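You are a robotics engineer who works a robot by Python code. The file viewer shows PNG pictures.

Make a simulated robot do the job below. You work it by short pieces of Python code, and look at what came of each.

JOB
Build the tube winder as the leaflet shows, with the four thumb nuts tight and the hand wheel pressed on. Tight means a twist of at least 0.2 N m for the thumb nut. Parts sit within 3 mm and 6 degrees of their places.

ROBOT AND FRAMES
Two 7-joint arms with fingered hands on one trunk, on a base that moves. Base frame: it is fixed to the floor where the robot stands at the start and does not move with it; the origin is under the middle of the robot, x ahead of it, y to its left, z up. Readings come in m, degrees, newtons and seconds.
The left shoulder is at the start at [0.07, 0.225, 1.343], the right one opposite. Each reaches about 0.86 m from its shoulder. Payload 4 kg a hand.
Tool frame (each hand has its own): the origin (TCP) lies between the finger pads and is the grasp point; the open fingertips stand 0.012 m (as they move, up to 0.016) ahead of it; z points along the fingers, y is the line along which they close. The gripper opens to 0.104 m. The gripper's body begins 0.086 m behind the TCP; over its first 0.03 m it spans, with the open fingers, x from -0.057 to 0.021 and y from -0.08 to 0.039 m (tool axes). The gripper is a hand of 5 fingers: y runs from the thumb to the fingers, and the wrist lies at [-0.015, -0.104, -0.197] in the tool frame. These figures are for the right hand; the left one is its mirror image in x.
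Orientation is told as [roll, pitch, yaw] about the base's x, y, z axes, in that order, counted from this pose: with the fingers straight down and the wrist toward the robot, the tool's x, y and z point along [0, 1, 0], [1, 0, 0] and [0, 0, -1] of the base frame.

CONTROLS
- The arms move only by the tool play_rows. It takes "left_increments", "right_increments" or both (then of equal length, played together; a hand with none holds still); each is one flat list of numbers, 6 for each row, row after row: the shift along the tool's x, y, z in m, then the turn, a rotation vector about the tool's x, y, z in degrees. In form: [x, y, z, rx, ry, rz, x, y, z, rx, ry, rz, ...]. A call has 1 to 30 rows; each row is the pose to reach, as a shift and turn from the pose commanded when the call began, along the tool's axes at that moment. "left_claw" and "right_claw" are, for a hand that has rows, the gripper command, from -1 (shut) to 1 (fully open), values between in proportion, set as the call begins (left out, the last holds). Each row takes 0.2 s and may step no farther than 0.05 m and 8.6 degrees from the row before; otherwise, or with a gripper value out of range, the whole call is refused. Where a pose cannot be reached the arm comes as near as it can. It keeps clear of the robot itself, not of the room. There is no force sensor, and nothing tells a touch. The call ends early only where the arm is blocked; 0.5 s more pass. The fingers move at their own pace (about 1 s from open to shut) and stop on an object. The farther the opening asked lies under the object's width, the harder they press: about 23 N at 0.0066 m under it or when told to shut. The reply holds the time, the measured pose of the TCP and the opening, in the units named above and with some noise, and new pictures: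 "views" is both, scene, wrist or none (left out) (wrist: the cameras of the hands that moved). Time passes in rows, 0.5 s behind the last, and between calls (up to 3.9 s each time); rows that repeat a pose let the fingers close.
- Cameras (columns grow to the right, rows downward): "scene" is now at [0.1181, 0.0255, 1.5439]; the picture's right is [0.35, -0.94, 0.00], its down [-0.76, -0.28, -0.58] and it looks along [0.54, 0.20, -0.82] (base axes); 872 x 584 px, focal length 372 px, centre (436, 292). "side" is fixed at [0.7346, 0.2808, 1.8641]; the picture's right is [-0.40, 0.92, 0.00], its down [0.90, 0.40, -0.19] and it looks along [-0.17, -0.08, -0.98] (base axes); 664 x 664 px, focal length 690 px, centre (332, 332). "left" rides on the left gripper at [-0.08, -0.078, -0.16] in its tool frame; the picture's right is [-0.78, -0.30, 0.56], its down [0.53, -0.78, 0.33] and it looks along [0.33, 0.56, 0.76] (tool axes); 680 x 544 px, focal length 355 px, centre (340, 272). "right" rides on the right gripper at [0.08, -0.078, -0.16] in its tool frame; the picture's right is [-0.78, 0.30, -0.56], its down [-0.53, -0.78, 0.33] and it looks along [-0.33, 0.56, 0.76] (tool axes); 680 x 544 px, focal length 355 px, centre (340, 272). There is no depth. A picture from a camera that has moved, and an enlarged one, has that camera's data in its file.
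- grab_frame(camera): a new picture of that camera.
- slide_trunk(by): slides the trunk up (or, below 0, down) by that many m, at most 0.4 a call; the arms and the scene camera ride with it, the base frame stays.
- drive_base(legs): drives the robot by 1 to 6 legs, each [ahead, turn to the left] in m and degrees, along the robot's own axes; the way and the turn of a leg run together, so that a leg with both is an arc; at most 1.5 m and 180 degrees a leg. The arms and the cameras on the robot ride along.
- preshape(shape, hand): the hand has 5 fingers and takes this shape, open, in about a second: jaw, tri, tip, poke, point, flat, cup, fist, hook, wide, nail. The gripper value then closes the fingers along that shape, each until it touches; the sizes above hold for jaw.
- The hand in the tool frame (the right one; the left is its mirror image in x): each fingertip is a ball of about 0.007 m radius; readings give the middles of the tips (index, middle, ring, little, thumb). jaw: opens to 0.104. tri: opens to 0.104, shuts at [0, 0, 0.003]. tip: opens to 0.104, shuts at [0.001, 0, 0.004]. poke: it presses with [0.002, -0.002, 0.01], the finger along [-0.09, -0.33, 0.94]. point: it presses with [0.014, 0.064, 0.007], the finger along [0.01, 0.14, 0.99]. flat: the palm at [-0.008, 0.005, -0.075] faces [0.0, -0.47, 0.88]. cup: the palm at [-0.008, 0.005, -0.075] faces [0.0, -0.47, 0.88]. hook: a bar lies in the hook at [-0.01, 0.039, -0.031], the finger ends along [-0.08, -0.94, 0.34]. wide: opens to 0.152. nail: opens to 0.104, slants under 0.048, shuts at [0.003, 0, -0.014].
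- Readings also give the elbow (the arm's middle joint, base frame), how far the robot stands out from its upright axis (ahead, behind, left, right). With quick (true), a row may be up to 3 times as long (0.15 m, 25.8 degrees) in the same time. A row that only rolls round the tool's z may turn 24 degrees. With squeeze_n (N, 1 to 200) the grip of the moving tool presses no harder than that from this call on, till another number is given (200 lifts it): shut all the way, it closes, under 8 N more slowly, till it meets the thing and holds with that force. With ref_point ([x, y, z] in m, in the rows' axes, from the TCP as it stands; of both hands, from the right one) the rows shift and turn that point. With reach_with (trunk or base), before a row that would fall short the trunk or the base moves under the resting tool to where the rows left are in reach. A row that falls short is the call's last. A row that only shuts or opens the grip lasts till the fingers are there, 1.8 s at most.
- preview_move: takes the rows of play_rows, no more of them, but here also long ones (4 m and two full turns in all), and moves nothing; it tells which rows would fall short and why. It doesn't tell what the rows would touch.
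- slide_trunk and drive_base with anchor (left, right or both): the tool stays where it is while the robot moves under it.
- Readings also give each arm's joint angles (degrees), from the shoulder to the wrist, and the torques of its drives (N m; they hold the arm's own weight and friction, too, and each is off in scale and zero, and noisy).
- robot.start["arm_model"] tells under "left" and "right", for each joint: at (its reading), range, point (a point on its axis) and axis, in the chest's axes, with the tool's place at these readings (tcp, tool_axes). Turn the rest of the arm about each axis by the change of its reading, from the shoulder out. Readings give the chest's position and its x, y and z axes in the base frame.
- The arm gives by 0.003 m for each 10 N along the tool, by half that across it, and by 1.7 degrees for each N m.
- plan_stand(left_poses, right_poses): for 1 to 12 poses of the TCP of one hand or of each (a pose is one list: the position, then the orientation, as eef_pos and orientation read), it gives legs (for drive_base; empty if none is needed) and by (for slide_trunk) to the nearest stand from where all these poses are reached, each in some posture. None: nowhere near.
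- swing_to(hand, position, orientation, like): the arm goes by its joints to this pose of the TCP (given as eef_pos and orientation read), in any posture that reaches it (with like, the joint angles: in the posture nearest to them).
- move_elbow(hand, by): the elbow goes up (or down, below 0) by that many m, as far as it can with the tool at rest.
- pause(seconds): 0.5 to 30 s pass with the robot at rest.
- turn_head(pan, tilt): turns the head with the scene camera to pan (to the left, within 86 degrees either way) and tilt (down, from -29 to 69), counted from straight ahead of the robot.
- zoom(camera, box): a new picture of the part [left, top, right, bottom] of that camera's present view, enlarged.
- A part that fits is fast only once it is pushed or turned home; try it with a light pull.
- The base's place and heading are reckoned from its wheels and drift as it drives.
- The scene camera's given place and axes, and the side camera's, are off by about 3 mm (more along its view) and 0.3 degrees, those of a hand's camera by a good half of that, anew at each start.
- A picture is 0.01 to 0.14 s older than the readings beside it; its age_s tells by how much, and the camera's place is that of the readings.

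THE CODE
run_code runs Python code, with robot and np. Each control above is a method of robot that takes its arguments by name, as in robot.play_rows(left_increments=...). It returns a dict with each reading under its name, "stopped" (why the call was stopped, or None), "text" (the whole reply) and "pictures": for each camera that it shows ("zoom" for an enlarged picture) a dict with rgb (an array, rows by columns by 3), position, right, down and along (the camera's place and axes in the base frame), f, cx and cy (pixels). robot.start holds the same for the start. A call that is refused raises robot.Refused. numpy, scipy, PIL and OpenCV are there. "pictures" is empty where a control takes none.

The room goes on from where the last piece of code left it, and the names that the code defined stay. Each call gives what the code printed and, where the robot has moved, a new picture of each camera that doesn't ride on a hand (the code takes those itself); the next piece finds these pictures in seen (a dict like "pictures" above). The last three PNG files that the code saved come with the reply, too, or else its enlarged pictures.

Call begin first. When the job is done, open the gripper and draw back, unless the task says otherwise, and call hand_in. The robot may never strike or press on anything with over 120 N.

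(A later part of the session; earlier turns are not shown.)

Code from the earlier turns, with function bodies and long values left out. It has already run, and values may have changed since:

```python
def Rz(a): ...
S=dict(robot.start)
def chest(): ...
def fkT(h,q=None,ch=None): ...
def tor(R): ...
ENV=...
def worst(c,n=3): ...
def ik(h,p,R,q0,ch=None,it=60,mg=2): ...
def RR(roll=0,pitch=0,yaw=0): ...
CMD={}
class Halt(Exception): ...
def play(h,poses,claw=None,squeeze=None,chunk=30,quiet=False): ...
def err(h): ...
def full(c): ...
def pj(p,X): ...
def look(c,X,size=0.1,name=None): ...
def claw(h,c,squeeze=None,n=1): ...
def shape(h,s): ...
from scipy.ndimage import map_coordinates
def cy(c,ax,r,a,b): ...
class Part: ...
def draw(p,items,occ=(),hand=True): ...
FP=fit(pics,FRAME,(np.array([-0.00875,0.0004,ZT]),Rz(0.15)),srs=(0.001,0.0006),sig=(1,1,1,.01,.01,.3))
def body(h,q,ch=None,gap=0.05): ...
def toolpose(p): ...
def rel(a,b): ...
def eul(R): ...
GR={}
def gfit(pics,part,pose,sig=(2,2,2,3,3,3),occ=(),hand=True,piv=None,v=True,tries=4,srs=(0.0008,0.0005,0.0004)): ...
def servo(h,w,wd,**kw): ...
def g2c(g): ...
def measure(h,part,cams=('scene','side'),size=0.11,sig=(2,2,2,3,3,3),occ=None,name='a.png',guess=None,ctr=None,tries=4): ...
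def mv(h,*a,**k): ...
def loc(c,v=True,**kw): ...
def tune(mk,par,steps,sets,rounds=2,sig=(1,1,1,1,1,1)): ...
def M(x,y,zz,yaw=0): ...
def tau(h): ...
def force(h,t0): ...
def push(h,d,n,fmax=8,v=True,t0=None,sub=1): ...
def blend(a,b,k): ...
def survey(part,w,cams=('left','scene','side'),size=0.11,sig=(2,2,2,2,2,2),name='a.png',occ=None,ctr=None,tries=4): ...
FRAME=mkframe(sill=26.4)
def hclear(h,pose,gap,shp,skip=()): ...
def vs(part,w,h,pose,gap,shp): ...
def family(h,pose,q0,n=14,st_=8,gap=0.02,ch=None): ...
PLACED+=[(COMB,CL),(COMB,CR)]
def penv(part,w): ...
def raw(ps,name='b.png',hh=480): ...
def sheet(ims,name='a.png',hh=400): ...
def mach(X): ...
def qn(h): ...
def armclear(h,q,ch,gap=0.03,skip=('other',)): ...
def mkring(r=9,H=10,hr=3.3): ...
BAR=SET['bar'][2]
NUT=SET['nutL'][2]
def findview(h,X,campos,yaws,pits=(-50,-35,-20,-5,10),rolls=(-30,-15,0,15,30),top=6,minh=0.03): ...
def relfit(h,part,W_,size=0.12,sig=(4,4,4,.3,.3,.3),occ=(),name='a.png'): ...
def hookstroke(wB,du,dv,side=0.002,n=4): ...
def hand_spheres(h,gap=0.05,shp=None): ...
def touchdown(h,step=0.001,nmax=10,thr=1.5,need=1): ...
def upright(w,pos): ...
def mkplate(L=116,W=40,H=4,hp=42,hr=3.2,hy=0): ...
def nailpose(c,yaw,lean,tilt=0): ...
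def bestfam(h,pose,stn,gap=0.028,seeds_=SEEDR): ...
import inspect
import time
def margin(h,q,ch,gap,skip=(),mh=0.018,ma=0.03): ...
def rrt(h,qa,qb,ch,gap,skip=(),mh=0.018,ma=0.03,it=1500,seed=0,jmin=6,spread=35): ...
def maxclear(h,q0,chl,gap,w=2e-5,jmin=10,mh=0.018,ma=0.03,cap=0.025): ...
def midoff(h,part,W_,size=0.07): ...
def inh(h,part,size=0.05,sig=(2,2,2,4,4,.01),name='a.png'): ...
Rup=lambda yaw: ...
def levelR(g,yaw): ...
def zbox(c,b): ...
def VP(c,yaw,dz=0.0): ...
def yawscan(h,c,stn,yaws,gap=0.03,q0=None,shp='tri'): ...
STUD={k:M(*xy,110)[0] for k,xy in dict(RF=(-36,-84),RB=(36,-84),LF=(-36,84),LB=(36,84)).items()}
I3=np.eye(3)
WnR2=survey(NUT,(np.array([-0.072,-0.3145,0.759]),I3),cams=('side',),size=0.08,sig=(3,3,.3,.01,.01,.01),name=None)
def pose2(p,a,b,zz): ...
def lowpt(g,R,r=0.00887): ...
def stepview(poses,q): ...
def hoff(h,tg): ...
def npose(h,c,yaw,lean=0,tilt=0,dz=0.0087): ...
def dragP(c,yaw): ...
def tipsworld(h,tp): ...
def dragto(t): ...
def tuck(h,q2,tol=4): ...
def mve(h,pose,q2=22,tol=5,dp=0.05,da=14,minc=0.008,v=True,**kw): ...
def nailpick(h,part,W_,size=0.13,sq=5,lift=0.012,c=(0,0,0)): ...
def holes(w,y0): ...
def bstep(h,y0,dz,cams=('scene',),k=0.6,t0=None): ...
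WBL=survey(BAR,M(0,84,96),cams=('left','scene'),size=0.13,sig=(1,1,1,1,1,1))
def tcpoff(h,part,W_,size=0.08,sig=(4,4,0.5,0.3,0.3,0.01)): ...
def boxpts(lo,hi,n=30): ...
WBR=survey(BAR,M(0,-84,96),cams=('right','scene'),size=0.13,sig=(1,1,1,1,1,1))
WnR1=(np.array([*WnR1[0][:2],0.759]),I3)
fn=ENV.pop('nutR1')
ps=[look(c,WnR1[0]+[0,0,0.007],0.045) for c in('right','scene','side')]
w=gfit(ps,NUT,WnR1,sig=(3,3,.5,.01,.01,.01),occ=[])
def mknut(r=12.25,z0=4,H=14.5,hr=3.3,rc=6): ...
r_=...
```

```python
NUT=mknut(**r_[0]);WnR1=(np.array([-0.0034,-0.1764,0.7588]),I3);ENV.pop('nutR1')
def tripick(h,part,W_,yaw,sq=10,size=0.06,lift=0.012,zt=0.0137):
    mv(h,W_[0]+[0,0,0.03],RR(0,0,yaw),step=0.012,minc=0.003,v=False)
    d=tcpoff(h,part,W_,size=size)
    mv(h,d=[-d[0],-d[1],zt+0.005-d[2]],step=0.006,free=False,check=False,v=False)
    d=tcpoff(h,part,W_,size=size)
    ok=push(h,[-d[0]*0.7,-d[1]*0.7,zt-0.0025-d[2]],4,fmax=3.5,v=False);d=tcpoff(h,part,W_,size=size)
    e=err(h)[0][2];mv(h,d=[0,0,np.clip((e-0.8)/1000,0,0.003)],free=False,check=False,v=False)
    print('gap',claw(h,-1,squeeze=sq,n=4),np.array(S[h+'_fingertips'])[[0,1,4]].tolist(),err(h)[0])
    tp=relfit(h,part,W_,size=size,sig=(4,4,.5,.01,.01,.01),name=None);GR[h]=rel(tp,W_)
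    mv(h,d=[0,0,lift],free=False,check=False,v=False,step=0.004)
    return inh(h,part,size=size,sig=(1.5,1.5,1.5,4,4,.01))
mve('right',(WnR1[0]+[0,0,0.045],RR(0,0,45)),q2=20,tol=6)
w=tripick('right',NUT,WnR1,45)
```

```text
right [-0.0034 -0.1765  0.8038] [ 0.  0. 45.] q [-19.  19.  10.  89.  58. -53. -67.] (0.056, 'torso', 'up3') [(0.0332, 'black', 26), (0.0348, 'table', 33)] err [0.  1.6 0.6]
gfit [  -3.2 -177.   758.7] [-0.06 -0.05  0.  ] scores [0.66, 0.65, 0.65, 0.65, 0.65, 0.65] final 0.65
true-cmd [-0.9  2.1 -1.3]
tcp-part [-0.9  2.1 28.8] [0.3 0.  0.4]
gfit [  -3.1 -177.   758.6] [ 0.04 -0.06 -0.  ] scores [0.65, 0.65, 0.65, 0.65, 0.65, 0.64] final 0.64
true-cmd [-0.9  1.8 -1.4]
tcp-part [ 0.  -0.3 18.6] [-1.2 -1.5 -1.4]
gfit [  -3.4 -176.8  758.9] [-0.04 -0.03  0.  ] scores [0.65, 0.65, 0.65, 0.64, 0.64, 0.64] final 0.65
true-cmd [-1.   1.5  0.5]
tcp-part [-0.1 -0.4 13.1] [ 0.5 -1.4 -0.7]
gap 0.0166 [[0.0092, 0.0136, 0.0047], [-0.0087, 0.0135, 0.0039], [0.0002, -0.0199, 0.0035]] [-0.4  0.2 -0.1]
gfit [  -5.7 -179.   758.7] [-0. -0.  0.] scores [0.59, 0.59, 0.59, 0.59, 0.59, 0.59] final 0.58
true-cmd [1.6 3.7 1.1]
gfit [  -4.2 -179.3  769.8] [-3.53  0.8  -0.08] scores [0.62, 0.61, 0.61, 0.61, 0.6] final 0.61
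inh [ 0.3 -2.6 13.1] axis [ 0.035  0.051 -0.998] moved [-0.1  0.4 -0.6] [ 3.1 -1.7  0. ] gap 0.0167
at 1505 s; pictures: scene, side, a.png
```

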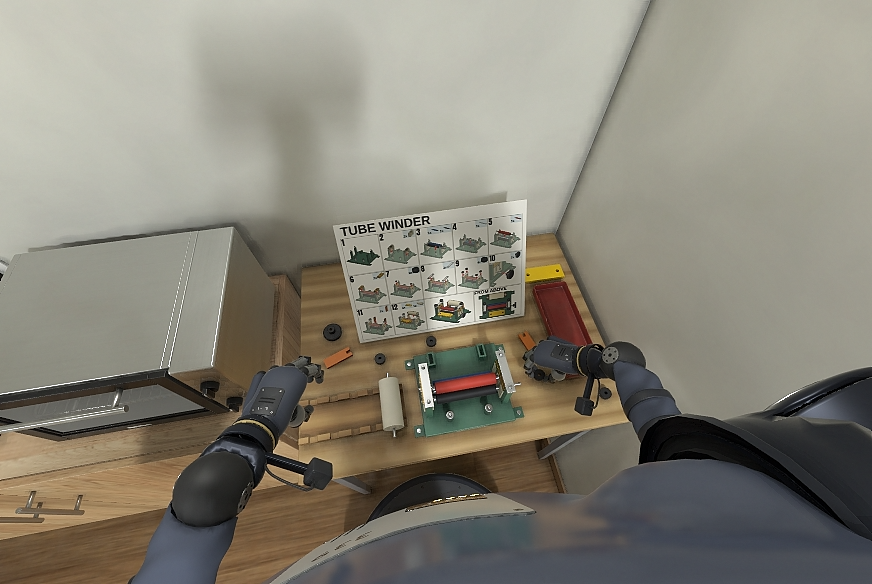

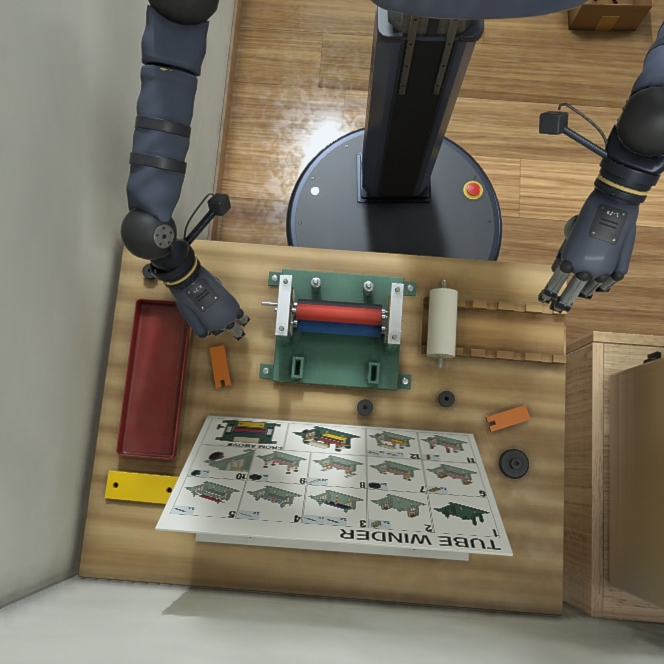

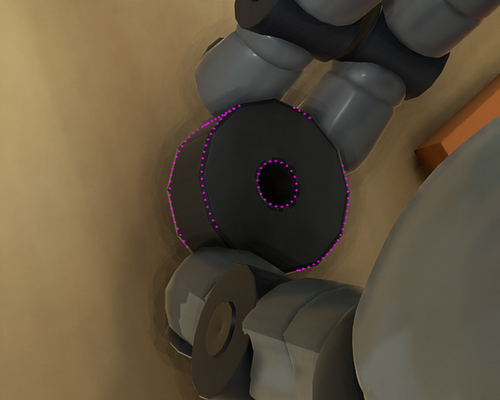

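```python
ENV.pop('nutR1',None)
OBS=[(FRAME,FP),(BAR,WBR),(BAR,WBL)]
def nutpose(h,stud,yaw,zb,g0=np.array([0.0003,-0.0026,0.0131])):
    "tool pose with the nut's bottom at machine height zb (mm)"
    R=RR(0,0,yaw);return np.array([stud[0],stud[1],M(0,0,zb)[0][2]])-R@g0,R
for k in('RB','RF'):
    print(k,[(y,min(vs(p_,w_,'right',nutpose('right',STUD[k],y,101.5),0.036,'tri')[0][1] for p_,w_ in OBS)) for y in range(0,151,15)])
    for q2 in (30,40,48):
        P0=nutpose('right',STUD[k],130,105);F=family('right',P0,np.array([2,22,-11,82,57,-93,-109.]),n=8,st_=6,ch=chest());q=min(F,key=lambda a:abs(a[1][1]-q2))[1];out=[]
        for y in range(130,9,-5):
            q,e=ik('right',*nutpose('right',STUD[k],y,105),q,chest())
            if y%30==10:out.append((y,q.round().astype(int).tolist(),armclear('right',q,chest())[:2]))
        for o in out:print('    ',q2,o)
```

```text
RB [(0, 2.8), (15, 2.8), (30, 3.0), (45, 4.8), (60, 7.1), (75, 8.8), (90, 9.4), (105, 8.8), (120, 7.1), (135, 3.1), (150, 1.7)]
     30 (130, [14, 30, -26, 81, 68, -95, -109], (0.061, 'rwall'))
     30 (100, [3, 29, -15, 89, 66, -81, -87], (0.055, 'rwall'))
     30 (70, [-9, 25, -6, 99, 57, -68, -64], (0.069, 'rwall'))
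     30 (40, [-17, 14, 2, 107, 36, -59, -39], (0.041, 'torso'))
     30 (10, [-20, -5, 8, 111, 9, -55, -18], (-0.02, 'torso'))
     40 (130, [20, 38, -41, 81, 79, -85, -106], (0.027, 'rwall'))
     40 (100, [9, 41, -32, 89, 78, -68, -83], (0.005, 'rwall'))
     40 (70, [-3, 42, -25, 99, 66, -52, -54], (-0.004, 'rwall'))
     40 (40, [-15, 33, -15, 107, 38, -47, -19], (0.031, 'rwall'))
     40 (10, [-21, 12, -4, 111, 7, -52, 4], (0.034, 'torso'))
     48 (130, [20, 38, -41, 81, 79, -85, -106], (0.027, 'rwall'))
     48 (100, [9, 41, -32, 89, 78, -68, -83], (0.005, 'rwall'))
     48 (70, [-3, 42, -25, 99, 66, -52, -54], (-0.004, 'rwall'))
     48 (40, [-15, 33, -15, 107, 38, -47, -19], (0.031, 'rwall'))
     48 (10, [-21, 12, -4, 111, 7, -52, 4], (0.034, 'torso'))
RF [(0, 1.7), (15, 1.7), (30, 1.7), (45, 2.8), (60, 6.7), (75, 8.3), (90, 8.9), (105, 8.3), (120, 6.6), (135, 4.4), (150, 2.8)]
     30 (130, [0, 31, -19, 95, 64, -95, -106], (0.049, 'rwall'))
     30 (100, [-12, 27, -7, 102, 62, -82, -87], (0.056, 'rwall'))
     30 (70, [-22, 20, 2, 109, 53, -70, -68], (0.056, 'torso'))
     30 (40, [-29, 5, 9, 115, 36, -60, -49], (0.017, 'torso'))
     30 (10, [-32, -15, 14, 119, 14, -51, -32], (-0.069, 'torso'))
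     40 (130, [6, 40, -33, 95, 74, -84, -102], (0.008, 'rwall'))
     40 (100, [-7, 42, -23, 102, 72, -68, -81], (-0.005, 'rwall'))
     40 (70, [-20, 38, -14, 109, 60, -53, -56], (0.004, 'rwall'))
     40 (40, [-30, 23, -4, 115, 36, -49, -30], (0.065, 'torso'))
     40 (10, [-34, 0, 4, 119, 9, -48, -12], (-0.001, 'torso'))
     48 (130, [8, 43, -37, 95, 76, -81, -101], (-0.0, 'rwall'))
     48 (100, [-5, 45, -27, 102, 75, -64, -80], (-0.017, 'rwall'))
     48 (70, [-18, 43, -18, 109, 61, -49, -53], (-0.014, 'rwall'))
     48 (40, [-29, 28, -7, 115, 35, -46, -24], (0.047, 'rwall'))
     48 (10, [-34, 3, 2, 119, 8, -48, -7], (0.01, 'torso'))
at 1505 s; pictures: none, as the robot has not moved
```

```python
mv('right',d=[0,0,0.06],step=0.015)
mve('right',(np.array([0.02,-0.13,0.91]),RR(0,0,70)),q2=25,tol=5,dp=0.1,da=15)
g=GR['right'];P_=nutpose('right',STUD['RB'],128,130,g[0]);mve('right',P_,q2=30,tol=4,dp=0.1,da=15)
SB=M(36,-84,112.5)[0]
w=measure('right',NUT,cams=('scene',),size=0.06,sig=(1.5,1.5,1.5,3,3,.01));print(((w[0]-SB)*1000).round(2),np.degrees(np.cross([0,0,1],w[1][:,2])).round(1),GR['right'][0])
```

```text
right [-0.0026 -0.1782  0.8433] [ 0.  0. 45.] err [-0.5  0.8 -0.8] [ 0.    0.13 -0.13] gap 0.0167 q [-22  21  12  97  56 -58 -60] [(0.051, 'postR', 'hand22'), (0.052, 'black', 'hand26')]
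right [ 0.0202 -0.13    0.91  ] [-0. -0. 70.] q [-12.  29.   3. 103.  62. -74. -66.] (0.045, 'rwall', 'up6') [(0.0324, 'postR', 26), (0.0434, 'BarR', 26)] err [ 1.5 -0.4 -0.1]
right [ 0.0263 -0.081   0.9012] [ -0.   0. 128.] q [  12.   31.  -23.   86.   69.  -96. -104.] (0.054, 'rwall', 'up6') [(0.0182, 'postR', 26), (0.0304, 'BarR', 26)] err [-0.5  0.4  0.8]
gfit [ 24.7 -82.5 887.5] [-1.53  2.17 83.03] scores [0.66, 0.65, 0.65, 0.65] final 0.65
[-3.04  0.76 16.99] [-2.3 -1.3  0. ] [ 0.0008 -0.0024  0.0132]
at 1512 s; pictures: scene, side, a.png
```

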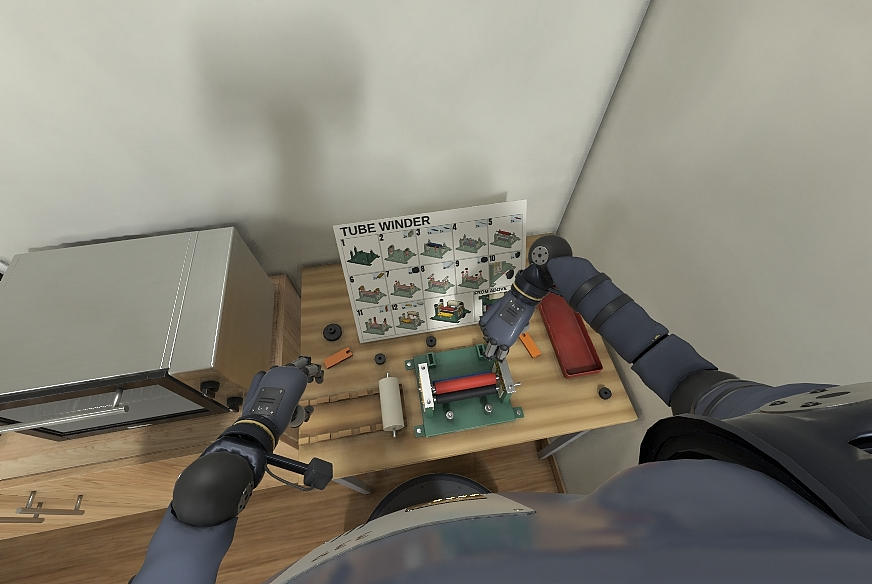

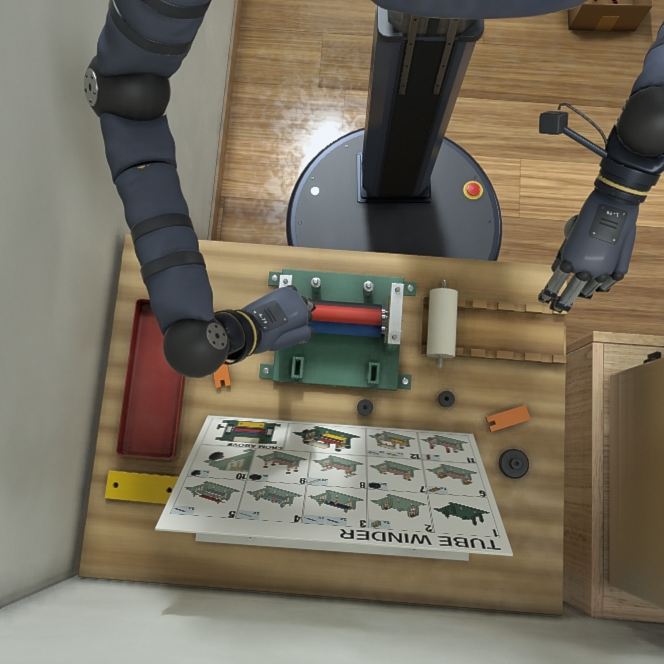

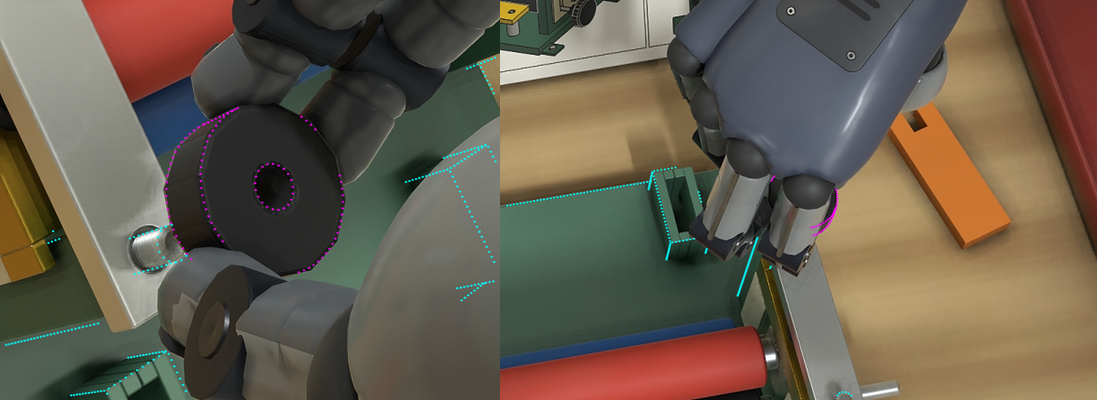

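```python
sw=[]
for k in('RB','RF'):
    for y in range(30,141,10):
        P_=nutpose('right',STUD[k],y,105);Hs,Hr=hand_spheres('right',0.04,'tri');sw.append(np.c_[P_[0]+Hs@P_[1].T,Hr])
SWR=np.vstack(sw);fsw=lambda X,A_=SWR:(np.linalg.norm(X[:,None]-A_[None,:,:3],axis=-1)-A_[None,:,3]).min(1)
ENV['sweep']=fsw
o=findview('left',M(0,-84,105)[0],[(-0.13,0.06,0.93),(-0.16,0.04,0.92),(-0.10,0.10,0.95),(-0.18,0.08,0.93),(-0.14,0.12,0.93)],range(-90,31,15),pits=(-80,-65,-50,-35,-20),rolls=(-60,-45,-30,-15,0,15,30),top=8,minh=0.025)
ENV.pop('sweep');
```

```text
42 [-0.14  0.12  0.93] (30, -50, -75) (562, 232) (0.0299, 'postL', 17) (0.034, 'torso', 'up3') [  2.  15. -53.  80.  -8.  22.  -1.]
18 [-0.14  0.12  0.93] (-60, -65, 0) (557, 454) (0.0292, 'sweep', 26) (0.012, 'torso', 'up3') [  9.   6. -60.  52.  11.  60.  26.]
16 [-0.18  0.08  0.93] (0, -65, -45) (542, 362) (0.0252, 'sweep', 26) (0.008, 'torso', 'up3') [ -7.   5. -45.  72.  -8.  39.   6.]
13 [-0.18  0.08  0.93] (-15, -65, -30) (542, 368) (0.0294, 'sweep', 26) (0.005, 'torso', 'up3') [ -7.   4. -44.  69.  -5.  42.   9.]
9 [-0.18  0.08  0.93] (-30, -65, -15) (547, 385) (0.029, 'postL', 15) (0.001, 'torso', 'up3') [ -7.   3. -43.  65.  -3.  46.  12.]
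3 [-0.18  0.08  0.93] (-45, -65, 0) (557, 415) (0.0289, 'postL', 15) (-0.005, 'torso', 'up4') [ -7.   1. -42.  61.  -1.  52.  15.]
2 [-0.18  0.08  0.93] (30, -50, -60) (573, 225) (0.0295, 'postL', 17) (-0.007, 'torso', 'up5') [-18.   1. -33.  85. -26.  23.  -4.]
-6 [-0.18  0.08  0.93] (-60, -65, 15) (571, 458) (0.0323, 'postL', 15) (-0.013, 'torso', 'up5') [ -6.  -1. -41.  58.   0.  59.  18.]
at 1512 s; pictures: none, as the robot has not moved
```

```python
def nmeas(h,S_,cams=(),name='a.png',sig=(.7,.7,.7,2,2,.01),v=True):
    w=measure(h,NUT,cams=cams,size=0.06,sig=sig,name=name,tries=3);d=(w[0]-S_)*1000;tl=np.degrees(np.cross([0,0,1],w[1][:,2]))[:2]
    if v:print('  nut off',d.round(2),'tilt',tl.round(1),'inhand',(GR[h][0]*1000).round(1),'err',err(h)[0])
    return w
def nalign(h,S_,dz=0.0025,n=4):
    w=nmeas(h,S_)
    for i in range(n):
        d=w[0]-S_-[0,0,dz]
        if np.abs(d[:2]).max()<0.0004 and abs(d[2])<0.001:break
        big=np.linalg.norm(d)>0.002;tl=np.degrees(np.cross([0,0,1],w[1][:,2]))[:2]
        servo(h,w,(w[0]-d*(1 if big else 0.7),blend(w,upright(w,S_),0.7 if np.abs(tl).max()>1 else 0)[1]),v=False);w=nmeas(h,S_)
    return w
w=nalign('right',SB)
t0=tau('right')
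for i in range(7):
    d=(SB-w[0])[:2]*0.4;push('right',[d[0],d[1],-0.0015],1,fmax=99,v=False);F=force('right',t0);w=nmeas('right',SB);print('F',np.round(F,1))
    if F[2]>3:break
```

```text
gfit [ 24.7 -82.6 887.6] [-1.04  2.15 83.05] scores [0.64, 0.64, 0.64] final 0.64
  nut off [-3.08  0.7  17.06] tilt [-2.3 -0.8] inhand [ 0.9 -2.4 13.1] err [-0.5  0.4  0.8]
gfit [ 28.  -82.5 873.3] [-1.26  1.47 83.25] scores [0.64, 0.64, 0.63] final 0.63
  nut off [0.26 0.76 2.79] tilt [-1.6 -1.1] inhand [ 0.3 -2.5 13.2] err [ 0.4 -0.9 -0.4]
gfit [ 27.8 -82.7 872.9] [-0.21  0.04 83.24] scores [0.63, 0.63, 0.62] final 0.61
  nut off [0.01 0.55 2.4 ] tilt [-0.1 -0.2] inhand [ 0.3 -2.5 13.2] err [-1.   0.4  0.4]
gfit [ 27.9 -83.  872.9] [-0.39  0.18 83.24] scores [0.61, 0.61, 0.6] final 0.6
  nut off [0.1  0.29 2.39] tilt [-0.2 -0.4] inhand [ 0.3 -2.5 13.1] err [-0.9  0.5  0.3]
gfit [ 28.9 -83.4 871.7] [-0.85  0.4  83.22] scores [0.65, 0.64, 0.64] final 0.63
  nut off [ 1.1  -0.13  1.11] tilt [-0.5 -0.8] inhand [ 0.2 -2.6 13.2] err [-0.   0.1  0.2]
F [-1.9 -1.4  0.8]
gfit [ 28.  -83.2 870.5] [-1.01  0.54 83.22] scores [0.62, 0.62, 0.61] final 0.6
  nut off [ 0.25  0.05 -0.02] tilt [-0.7 -0.9] inhand [ 0.2 -2.6 13.2] err [0.4 1.1 0.1]
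F [-1.5 -1.2  1.3]
gfit [ 28.2 -83.3 869.1] [-1.39  0.62 83.23] scores [0.61, 0.6, 0.6] final 0.59
  nut off [ 0.41 -0.01 -1.48] tilt [-0.8 -1.3] inhand [ 0.2 -2.7 13.2] err [0.1 1.1 0.6]
F [-1.5 -1.1  0.6]
gfit [ 27.7 -83.5 867.7] [-1.79  0.59 83.2 ] scores [0.62, 0.62, 0.61] final 0.61
  nut off [-0.07 -0.16 -2.82] tilt [-0.8 -1.7] inhand [ 0.  -2.8 13.2] err [0.8 0.6 0.6]
F [-1.8 -1.4  1.4]
gfit [ 28.2 -83.7 866.3] [-2.18  2.15 83.23] scores [0.62, 0.62, 0.61] final 0.62
  nut off [ 0.39 -0.43 -4.27] tilt [-2.4 -1.9] inhand [ 0.1 -3.  13.2] err [-0.4 -0.1  0.4]
F [-0.  -1.4 -0.3]
gfit [ 28.  -83.6 866.2] [-2.06  2.23 83.2 ] scores [0.64, 0.64, 0.64] final 0.62
  nut off [ 0.23 -0.28 -4.39] tilt [-2.5 -1.8] inhand [ 0.1 -2.9 13.1] err [-0.3 -0.3  1.7]
F [ 2.8 -1.   1.7]
gfit [ 28.  -83.2 865.8] [-1.96  1.9  83.21] scores [0.62, 0.62, 0.62] final 0.62
  nut off [ 0.27  0.14 -4.76] tilt [-2.1 -1.7] inhand [-0.1 -3.2 12.7] err [-0.3  0.8  2.7]
F [-1.3 -2.3  6.6]
at 1518 s; pictures: scene, side, a.png
```

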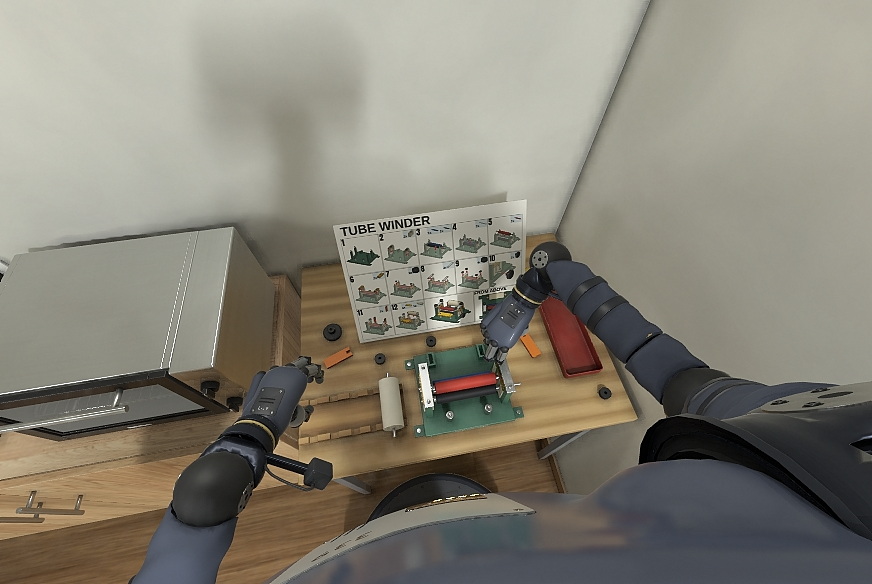

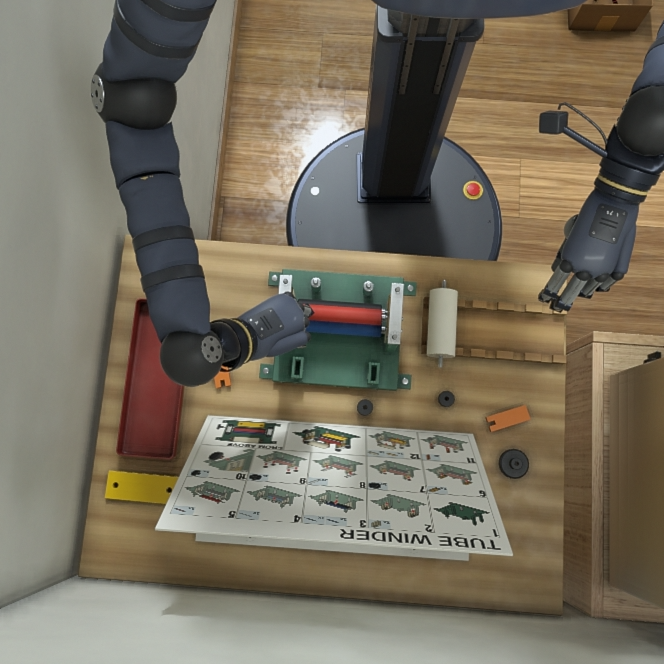

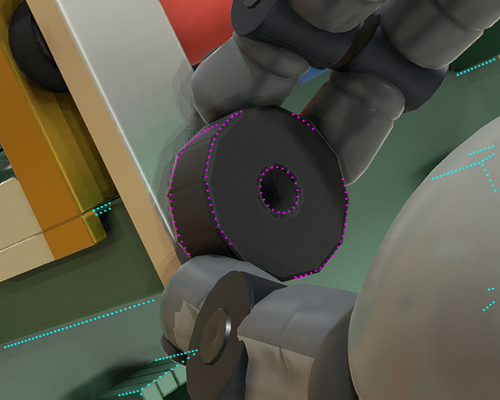

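```python
def wrench(h,t0,t1=None):
    "wrench on the tool at the TCP (table axes) from the change of the drives' torques"
    q=qn(h);p,R,P,A=fkT(h,q,chest());t1=tau(h) if t1 is None else t1;dt=np.array(t1)-np.array(t0)
    J=np.array([np.r_[np.cross(A[i],p-P[i]),A[i]] for i in range(7)]);Wt_=np.array([1,1,1.5,1.5,6,6,8.])
    return -np.linalg.lstsq(J*Wt_[:,None],dt*Wt_,rcond=None)[0]
def trueoff(h):
    loc(h,v=False);return toolpose(full(h))[0]-CMD[h][0]
CORR={}
def turnto(h,S_,yaw,zb,g0,corr,astep=15,squeeze=None,c=None):
    "roll about the stud to this heading; zb = the nut's bottom (m); corr(yaw) = true-cmd"
    y0=tor(CMD[h][1])[2];n=max(1,int(np.ceil(abs(yaw-y0)/astep)));L=[]
    pc=CMD[h][0]+CMD[h][1]@g0+corr(y0);R0_=Rz(-y0)@CMD[h][1]
    for i in range(1,n+1):
        t=i/n;y=y0+(yaw-y0)*t;R=Rz(y)@blend((pc,R0_),(pc,RR(0,0,0)),t)[1];cen=pc+(np.array([S_[0],S_[1],zb])-pc)*t;L.append((cen-R@g0-corr(y),R))
    q=qn(h);mn=1
    for P_ in L:q,e=ik(h,*P_,q,chest());X,r,nm=body(h,q,chest(),0.03)[:3];ia=[i for i,k in enumerate(nm) if k[:2] in('up','fo')];mn=min(mn,min(float((ENV[k](X[ia])-r[ia]).min()) for k in('rwall','oven','leaf')))
    if mn<0.015 or e>1e-3:raise Halt('arm %.3f %.4f'%(mn,e))
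    return play(h,L,c,squeeze)
push('right',[0,0,0.0012],1,fmax=99,v=False);w=nmeas('right',SB,name=None);co=trueoff('right');print(co);g0=GR['right'][0].copy();zb=w[0][2]-0.0006
LOG=[]
for y in (98,68,40):
    turnto('right',SB,y,zb,g0,lambda y_:co,astep=10);w=nmeas('right',SB);co2=trueoff('right');LOG.append((y,co2));print(y,(co2*1000).round(1),qn('right').round(),np.round(tau('right'),2),S['right_finger_gap'])
```

```text
gfit [ 27.8 -83.5 866.4] [-1.2   1.89 83.26] scores [0.61, 0.61, 0.6] final 0.61
  nut off [-0.   -0.22 -4.19] tilt [-2. -1.] inhand [ 0.3 -3.4 12.6] err [-0.3  0.8  2. ]
[-0.0024  0.0017  0.0019]
gfit [ 27.3 -83.9 865.9] [-0.82  3.08 53.65] scores [0.6, 0.6, 0.59] final 0.59
  nut off [-0.42 -0.62 -4.63] tilt [-3.   1.2] inhand [ 0.5 -3.6 12.4] err [-1.2 -0.2  2.4]
98 [-2.7  1.2  1.9] [  2.  29. -13.  90.  66. -82. -86.] [6.61 3.79 3.63 3.63 0.52 0.23 0.02] 0.0166
gfit [ 27.3 -83.6 865.8] [-0.11  1.79 23.48] scores [0.59, 0.58, 0.58] final 0.59
  nut off [-0.49 -0.26 -4.79] tilt [-0.8  1.6] inhand [ 0.5 -3.5 12.2] err [-2.1 -0.   2.8]
68 [-2.7  1.4  1.5] [ -9.  24.  -4.  99.  55. -68. -63.] [5.1  3.84 3.06 3.65 0.56 0.47 0.06] 0.0166
gfit [ 27.3 -83.3 865.6] [ 0.4   1.73 -4.54] scores [0.54, 0.54, 0.54] final 0.54
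  nut off [-0.5   0.04 -4.96] tilt [0.5 1.7] inhand [ 0.7 -3.5 12.4] err [-2.2  1.8  1.6]
40 [-2.6  1.5  1.5] [-16.  13.   3. 106.  36. -60. -40.] [3.29 2.57 2.85 4.42 0.12 0.62 0.02] 0.0166
at 1522 s; pictures: scene, side, a.png
```

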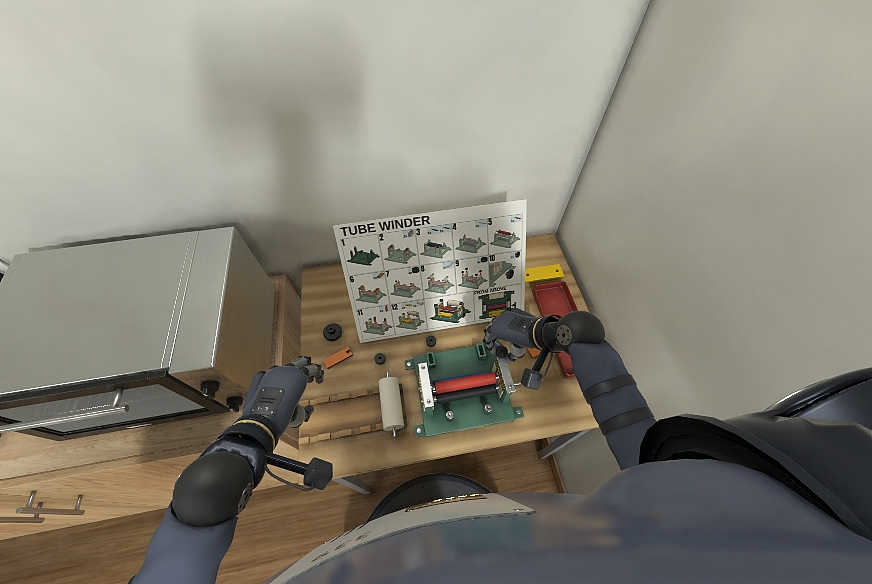

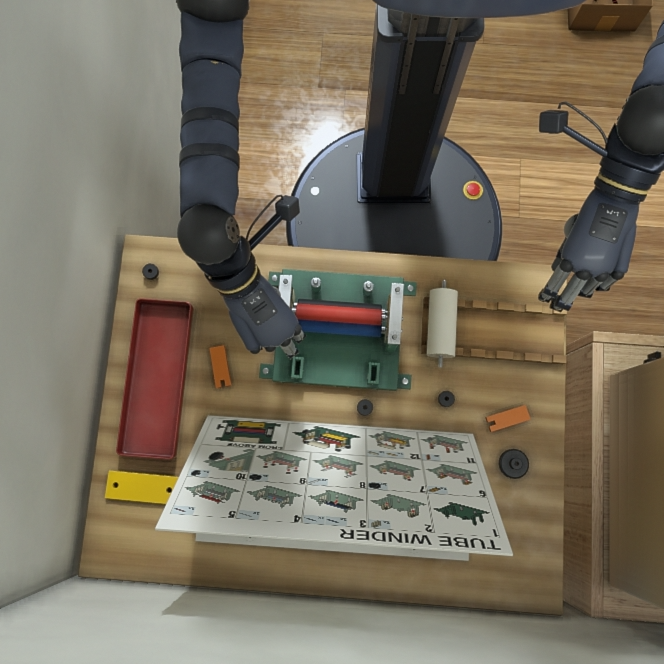

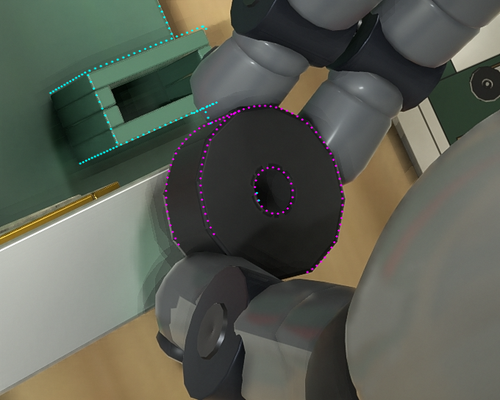

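```python
G0=np.array([0.0003,-0.0028,0.0128]);NST={}
def nfree(h,S_,zb,cams=('scene',),name=None):
    w=survey(NUT,(np.array([S_[0],S_[1],zb]),I3),cams=(h,)+cams,size=0.06,sig=(.6,.6,.8,1.5,1.5,.01),name=name,tries=2);return w
import io,contextlib
def quiet(f,*a,**k):
    with contextlib.redirect_stdout(io.StringIO()):return f(*a,**k)
def stroke(h,S_,st_,ya,yb_,sq=10,dz=0.0003,g0=None,name=None,astep=15):
    "one return and one clockwise stroke; the grip is open before and after"
    g0=st_['g0'];cf=lambda y:st_['ca']+(st_['cb']-st_['ca'])*np.clip((y-ya)/(yb_-ya),0,1)
    turnto(h,S_,ya,st_['zb'],g0,cf,astep=20)
    ca=quiet(trueoff,h);st_['ca']=0.5*(st_['ca']+ca)
    gap=claw(h,-1,squeeze=sq,n=1)
    turnto(h,S_,yb_,st_['zb']-dz,g0,cf,astep=astep)
    t1=tau(h);e1=err(h);gap2=S[h+'_finger_gap'];ft=np.array(S[h+'_fingertips'])
    claw(h,g2c(0.040),n=1);W_=wrench(h,tau(h),t1)
    cb=quiet(trueoff,h);st_['cb']=0.5*(st_['cb']+cb)
    w=quiet(nfree,h,S_,st_['zb']-dz,name=name);st_['zb']=0.5*(w[0][2]+st_['zb']-dz);st_['n']+=1
    print(st_['n'],'z',mach(w[0])[2].round(2),'xy',((w[0]-S_)[:2]*1000).round(1),'tilt',np.degrees(np.cross([0,0,1],w[1][:,2]))[:2].round(1),'gap',gap,gap2,'F',W_[:3].round(1),'Mz',W_[5].round(3),'t7',round(t1[6],2),'tipx',(ft[[0,1,4],0]*1000).round(1),'q2',qn(h)[1].round(),'t',round(S['time']))
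    return w,W_
claw('right',g2c(0.040),n=2);w=nfree('right',SB,zb,name='a.png');print(mach(w[0]))
NST['RB']=dict(g0=G0,zb=w[0][2],ca=np.array([-0.0024,0.0017,0.0]),cb=quiet(trueoff,'right'),n=1);print(NST['RB'])
for i in range(4):w,W_=stroke('right',SB,NST['RB'],128,40,name='b.png')
```

```text
gfit [ 27.7 -83.2 865.5] [ 0.76 -0.33 -0.  ] scores [0.7, 0.7] final 0.7
[ 35.9 -83.9 107.4]
{'g0': array([ 0.0003, -0.0028,  0.0128]), 'zb': np.float64(0.8654793179280057), 'ca': array([-0.0024,  0.0017,  0.    ]), 'cb': array([-0.0009,  0.0013, -0.0001]), 'n': 1}
2 z 107.2 xy [-0.1  0.1] tilt [ 0.8 -0. ] gap 0.0203 0.0175 F [-0.1  2.1 -1.3] Mz 0.099 t7 0.0 tipx [ 8.4 -8.8 -1.5] q2 14.0 t 1530
3 z 107.1 xy [-0.2  0.1] tilt [ 0.7 -0.3] gap 0.0151 0.0151 F [ 3.   1.6 -0.1] Mz 0.085 t7 0.01 tipx [ 8.8 -9.1  0.2] q2 16.0 t 1536
4 z 106.8 xy [-0.1 -0.1] tilt [ 0.2 -0.2] gap 0.0156 0.0165 F [ 1.7  1.1 -1.5] Mz 0.118 t7 0.0 tipx [ 8.7 -8.9 -0.6] q2 18.0 t 1542
5 z 106.5 xy [-0.2  0. ] tilt [ 0.4 -0.4] gap 0.0167 0.0145 F [ 3.3 -2.8 -0. ] Mz 0.382 t7 0.18 tipx [ 8.9 -9.6 -0.2] q2 18.0 t 1550
at 1550 s; pictures: scene, side, a.png, b.png
```

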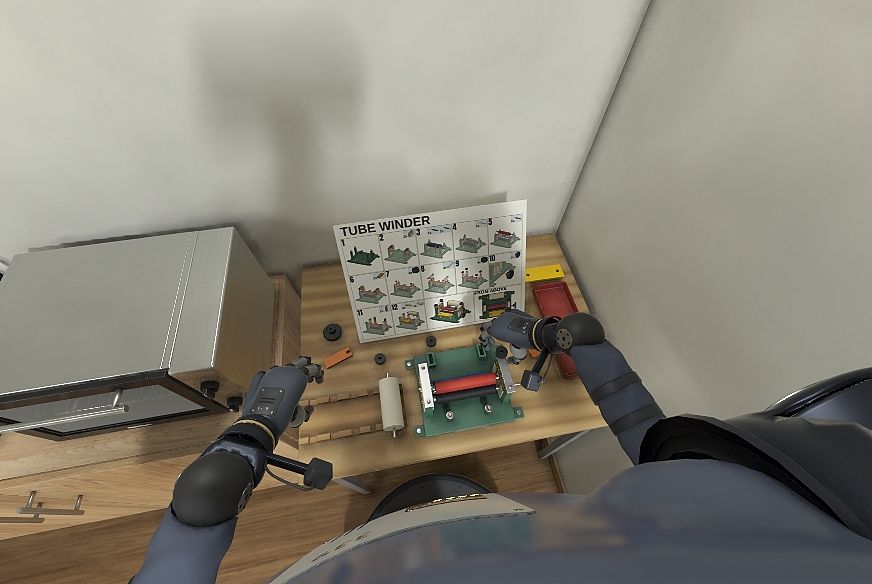

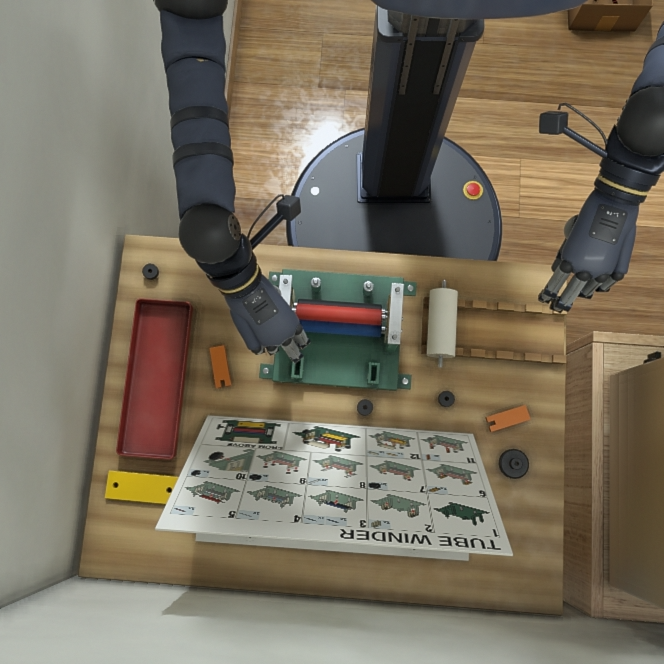

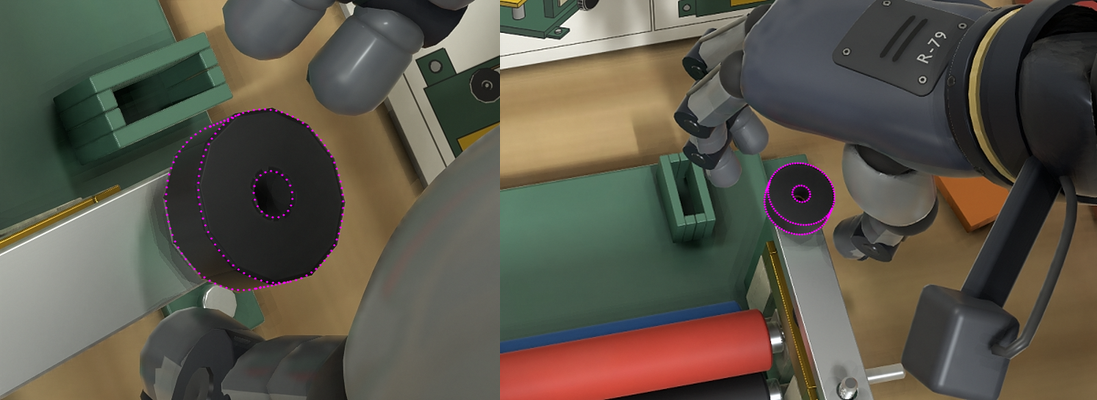

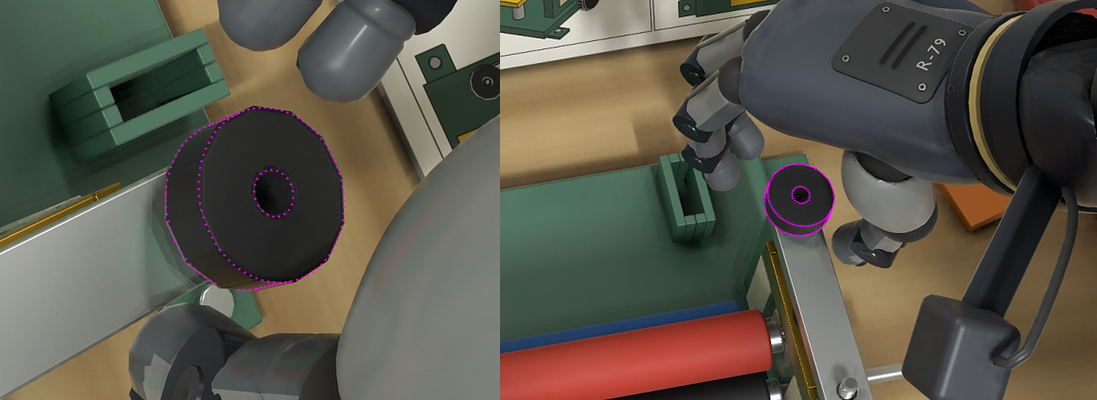

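```python
for i in range(2):w,W_=stroke('right',SB,NST['RB'],128,40)
raw([look('right',SB+[0,0,-0.004],0.04),look('scene',SB+[0,0,-0.004],0.04),look('left',SB+[0,0,-0.004],0.08)],'b.png',hh=480)
```

```text
6 z 106.3 xy [-0.2 -0. ] tilt [ 0.4 -0.2] gap 0.0185 0.0157 F [ 6.2  1.3 -2.2] Mz 0.43 t7 0.14 tipx [ 9.5 -9.8  0.3] q2 20.0 t 1556
7 z 106.2 xy [-0.2  0.2] tilt [ 1.  -0.5] gap 0.0164 0.0164 F [-1.9  1.6 -0.2] Mz -0.193 t7 0.01 tipx [ 9.1 -9.8  0. ] q2 21.0 t 1562
at 1562 s; pictures: scene, side, b.png
```

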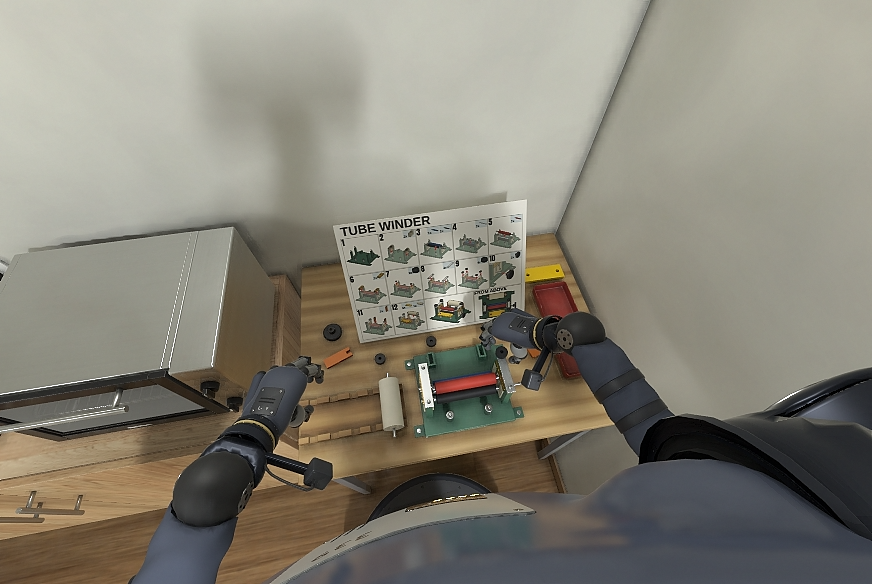

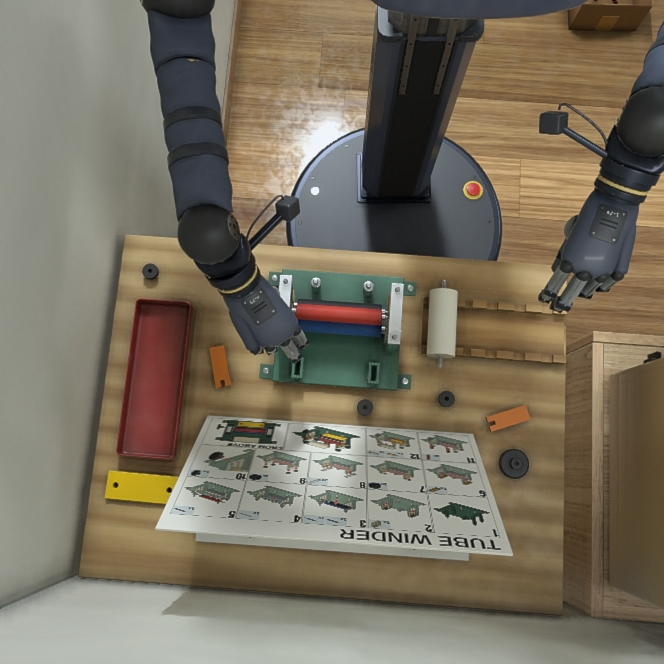

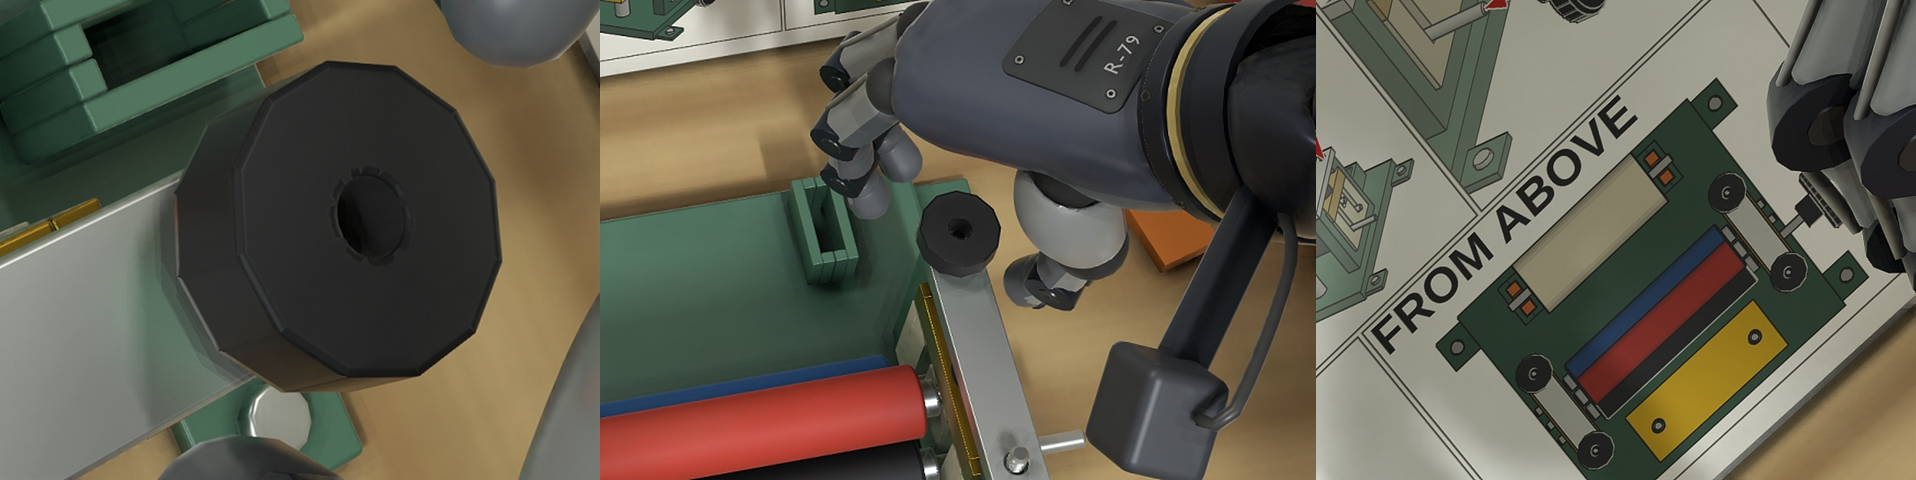

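```python
import cv2
def nutphi(p,w,r=12.85,zt=13.3):
    "heading of the nut's twelve corners (deg, modulo 30, table frame) and the score's contrast"
    g=cv2.GaussianBlur(p['rgb'].astype(np.float32).mean(2),(0,0),1.2);g=np.log(g+8);gx=cv2.Sobel(g,cv2.CV_32F,1,0);gy=cv2.Sobel(g,cv2.CV_32F,0,1)
    best=[];ts=np.linspace(0.08,0.92,9)
    for ph in np.arange(0,30,1.0):
        a=np.radians(ph+30*np.arange(13));sc=-1
        for rr in (r-0.25,r,r+0.25):
          for dzz in (-0.5,0,0.5):
            V=np.c_[rr*np.cos(a),rr*np.sin(a),np.full(13,zt+dzz)]/1000+w[0];uv=pj(p,V);D=np.diff(uv,axis=0);N=np.c_[-D[:,1],D[:,0]];N/=np.linalg.norm(N,axis=1)[:,None]
            Q=uv[:-1,None]+D[:,None]*ts[None,:,None];c=[Q[...,1].ravel(),Q[...,0].ravel()]
            e=(map_coordinates(gx,c,order=1).reshape(12,9)*N[:,:1]+map_coordinates(gy,c,order=1).reshape(12,9)*N[:,1:])
            sc=max(sc,np.sqrt(np.abs(e.mean(1))).mean())
        best.append(sc)
    best=np.array(best);k=best.argmax();z_=np.sum((best-best.mean())*np.exp(2j*np.pi*np.arange(30)/30));return round(float(np.angle(z_)/2/np.pi*30%30),1),round(float((best.max()-best.min())/best.max()),2)
w=quiet(nfree,'right',SB,NST['RB']['zb']);print(nutphi(survey.pics[0],w),nutphi(survey.pics[1],w))
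t=time.time()
for i in range(8):
    w,W_=stroke('right',SB,NST['RB'],128,38,dz=0.0002);print('    phi',nutphi(survey.pics[0],w))
print(time.time()-t)
```

```text
(20.6, 0.28) (19.5, 0.07)
8 z 106.0 xy [-0.2  0. ] tilt [ 0.6 -0.5] gap 0.0206 0.0182 F [-0.2 -0.2 -0.3] Mz 0.155 t7 0.06 tipx [ 7.8 -9.4 -0.3] q2 22.0 t 1569
    phi (19.6, 0.28)
9 z 105.8 xy [-0.3  0.1] tilt [ 0.6 -0.4] gap 0.021 0.017 F [ 4.2  2.5 -1.5] Mz 0.389 t7 0.05 tipx [ 9.  -8.4 -2. ] q2 24.0 t 1575
    phi (21.6, 0.27)
Traceback (most recent call last):
  File "code320", line 19, in <module>
    w,W_=stroke('right',SB,NST['RB'],128,38,dz=0.0002);print('    phi',nutphi(survey.pics[0],w))
         ~~~~~~^^^^^^^^^^^^^^^^^^^^^^^^^^^^^^^^^^^^^^^
  File "code318", line 10, in stroke
    turnto(h,S_,ya,st_['zb'],g0,cf,astep=20)
    ~~~~~~^^^^^^^^^^^^^^^^^^^^^^^^^^^^^^^^^^
  File "code317", line 17, in turnto
    if mn<0.015 or e>1e-3:raise Halt('arm %.3f %.4f'%(mn,e))
                          ^^^^^^^^^^^^^^^^^^^^^^^^^^^^^^^^^^
Halt: arm 0.010 0.0000
at 1575 s; pictures: scene, side, 5504_zoom.png, 5506_zoom.png, 5508_zoom.png
```

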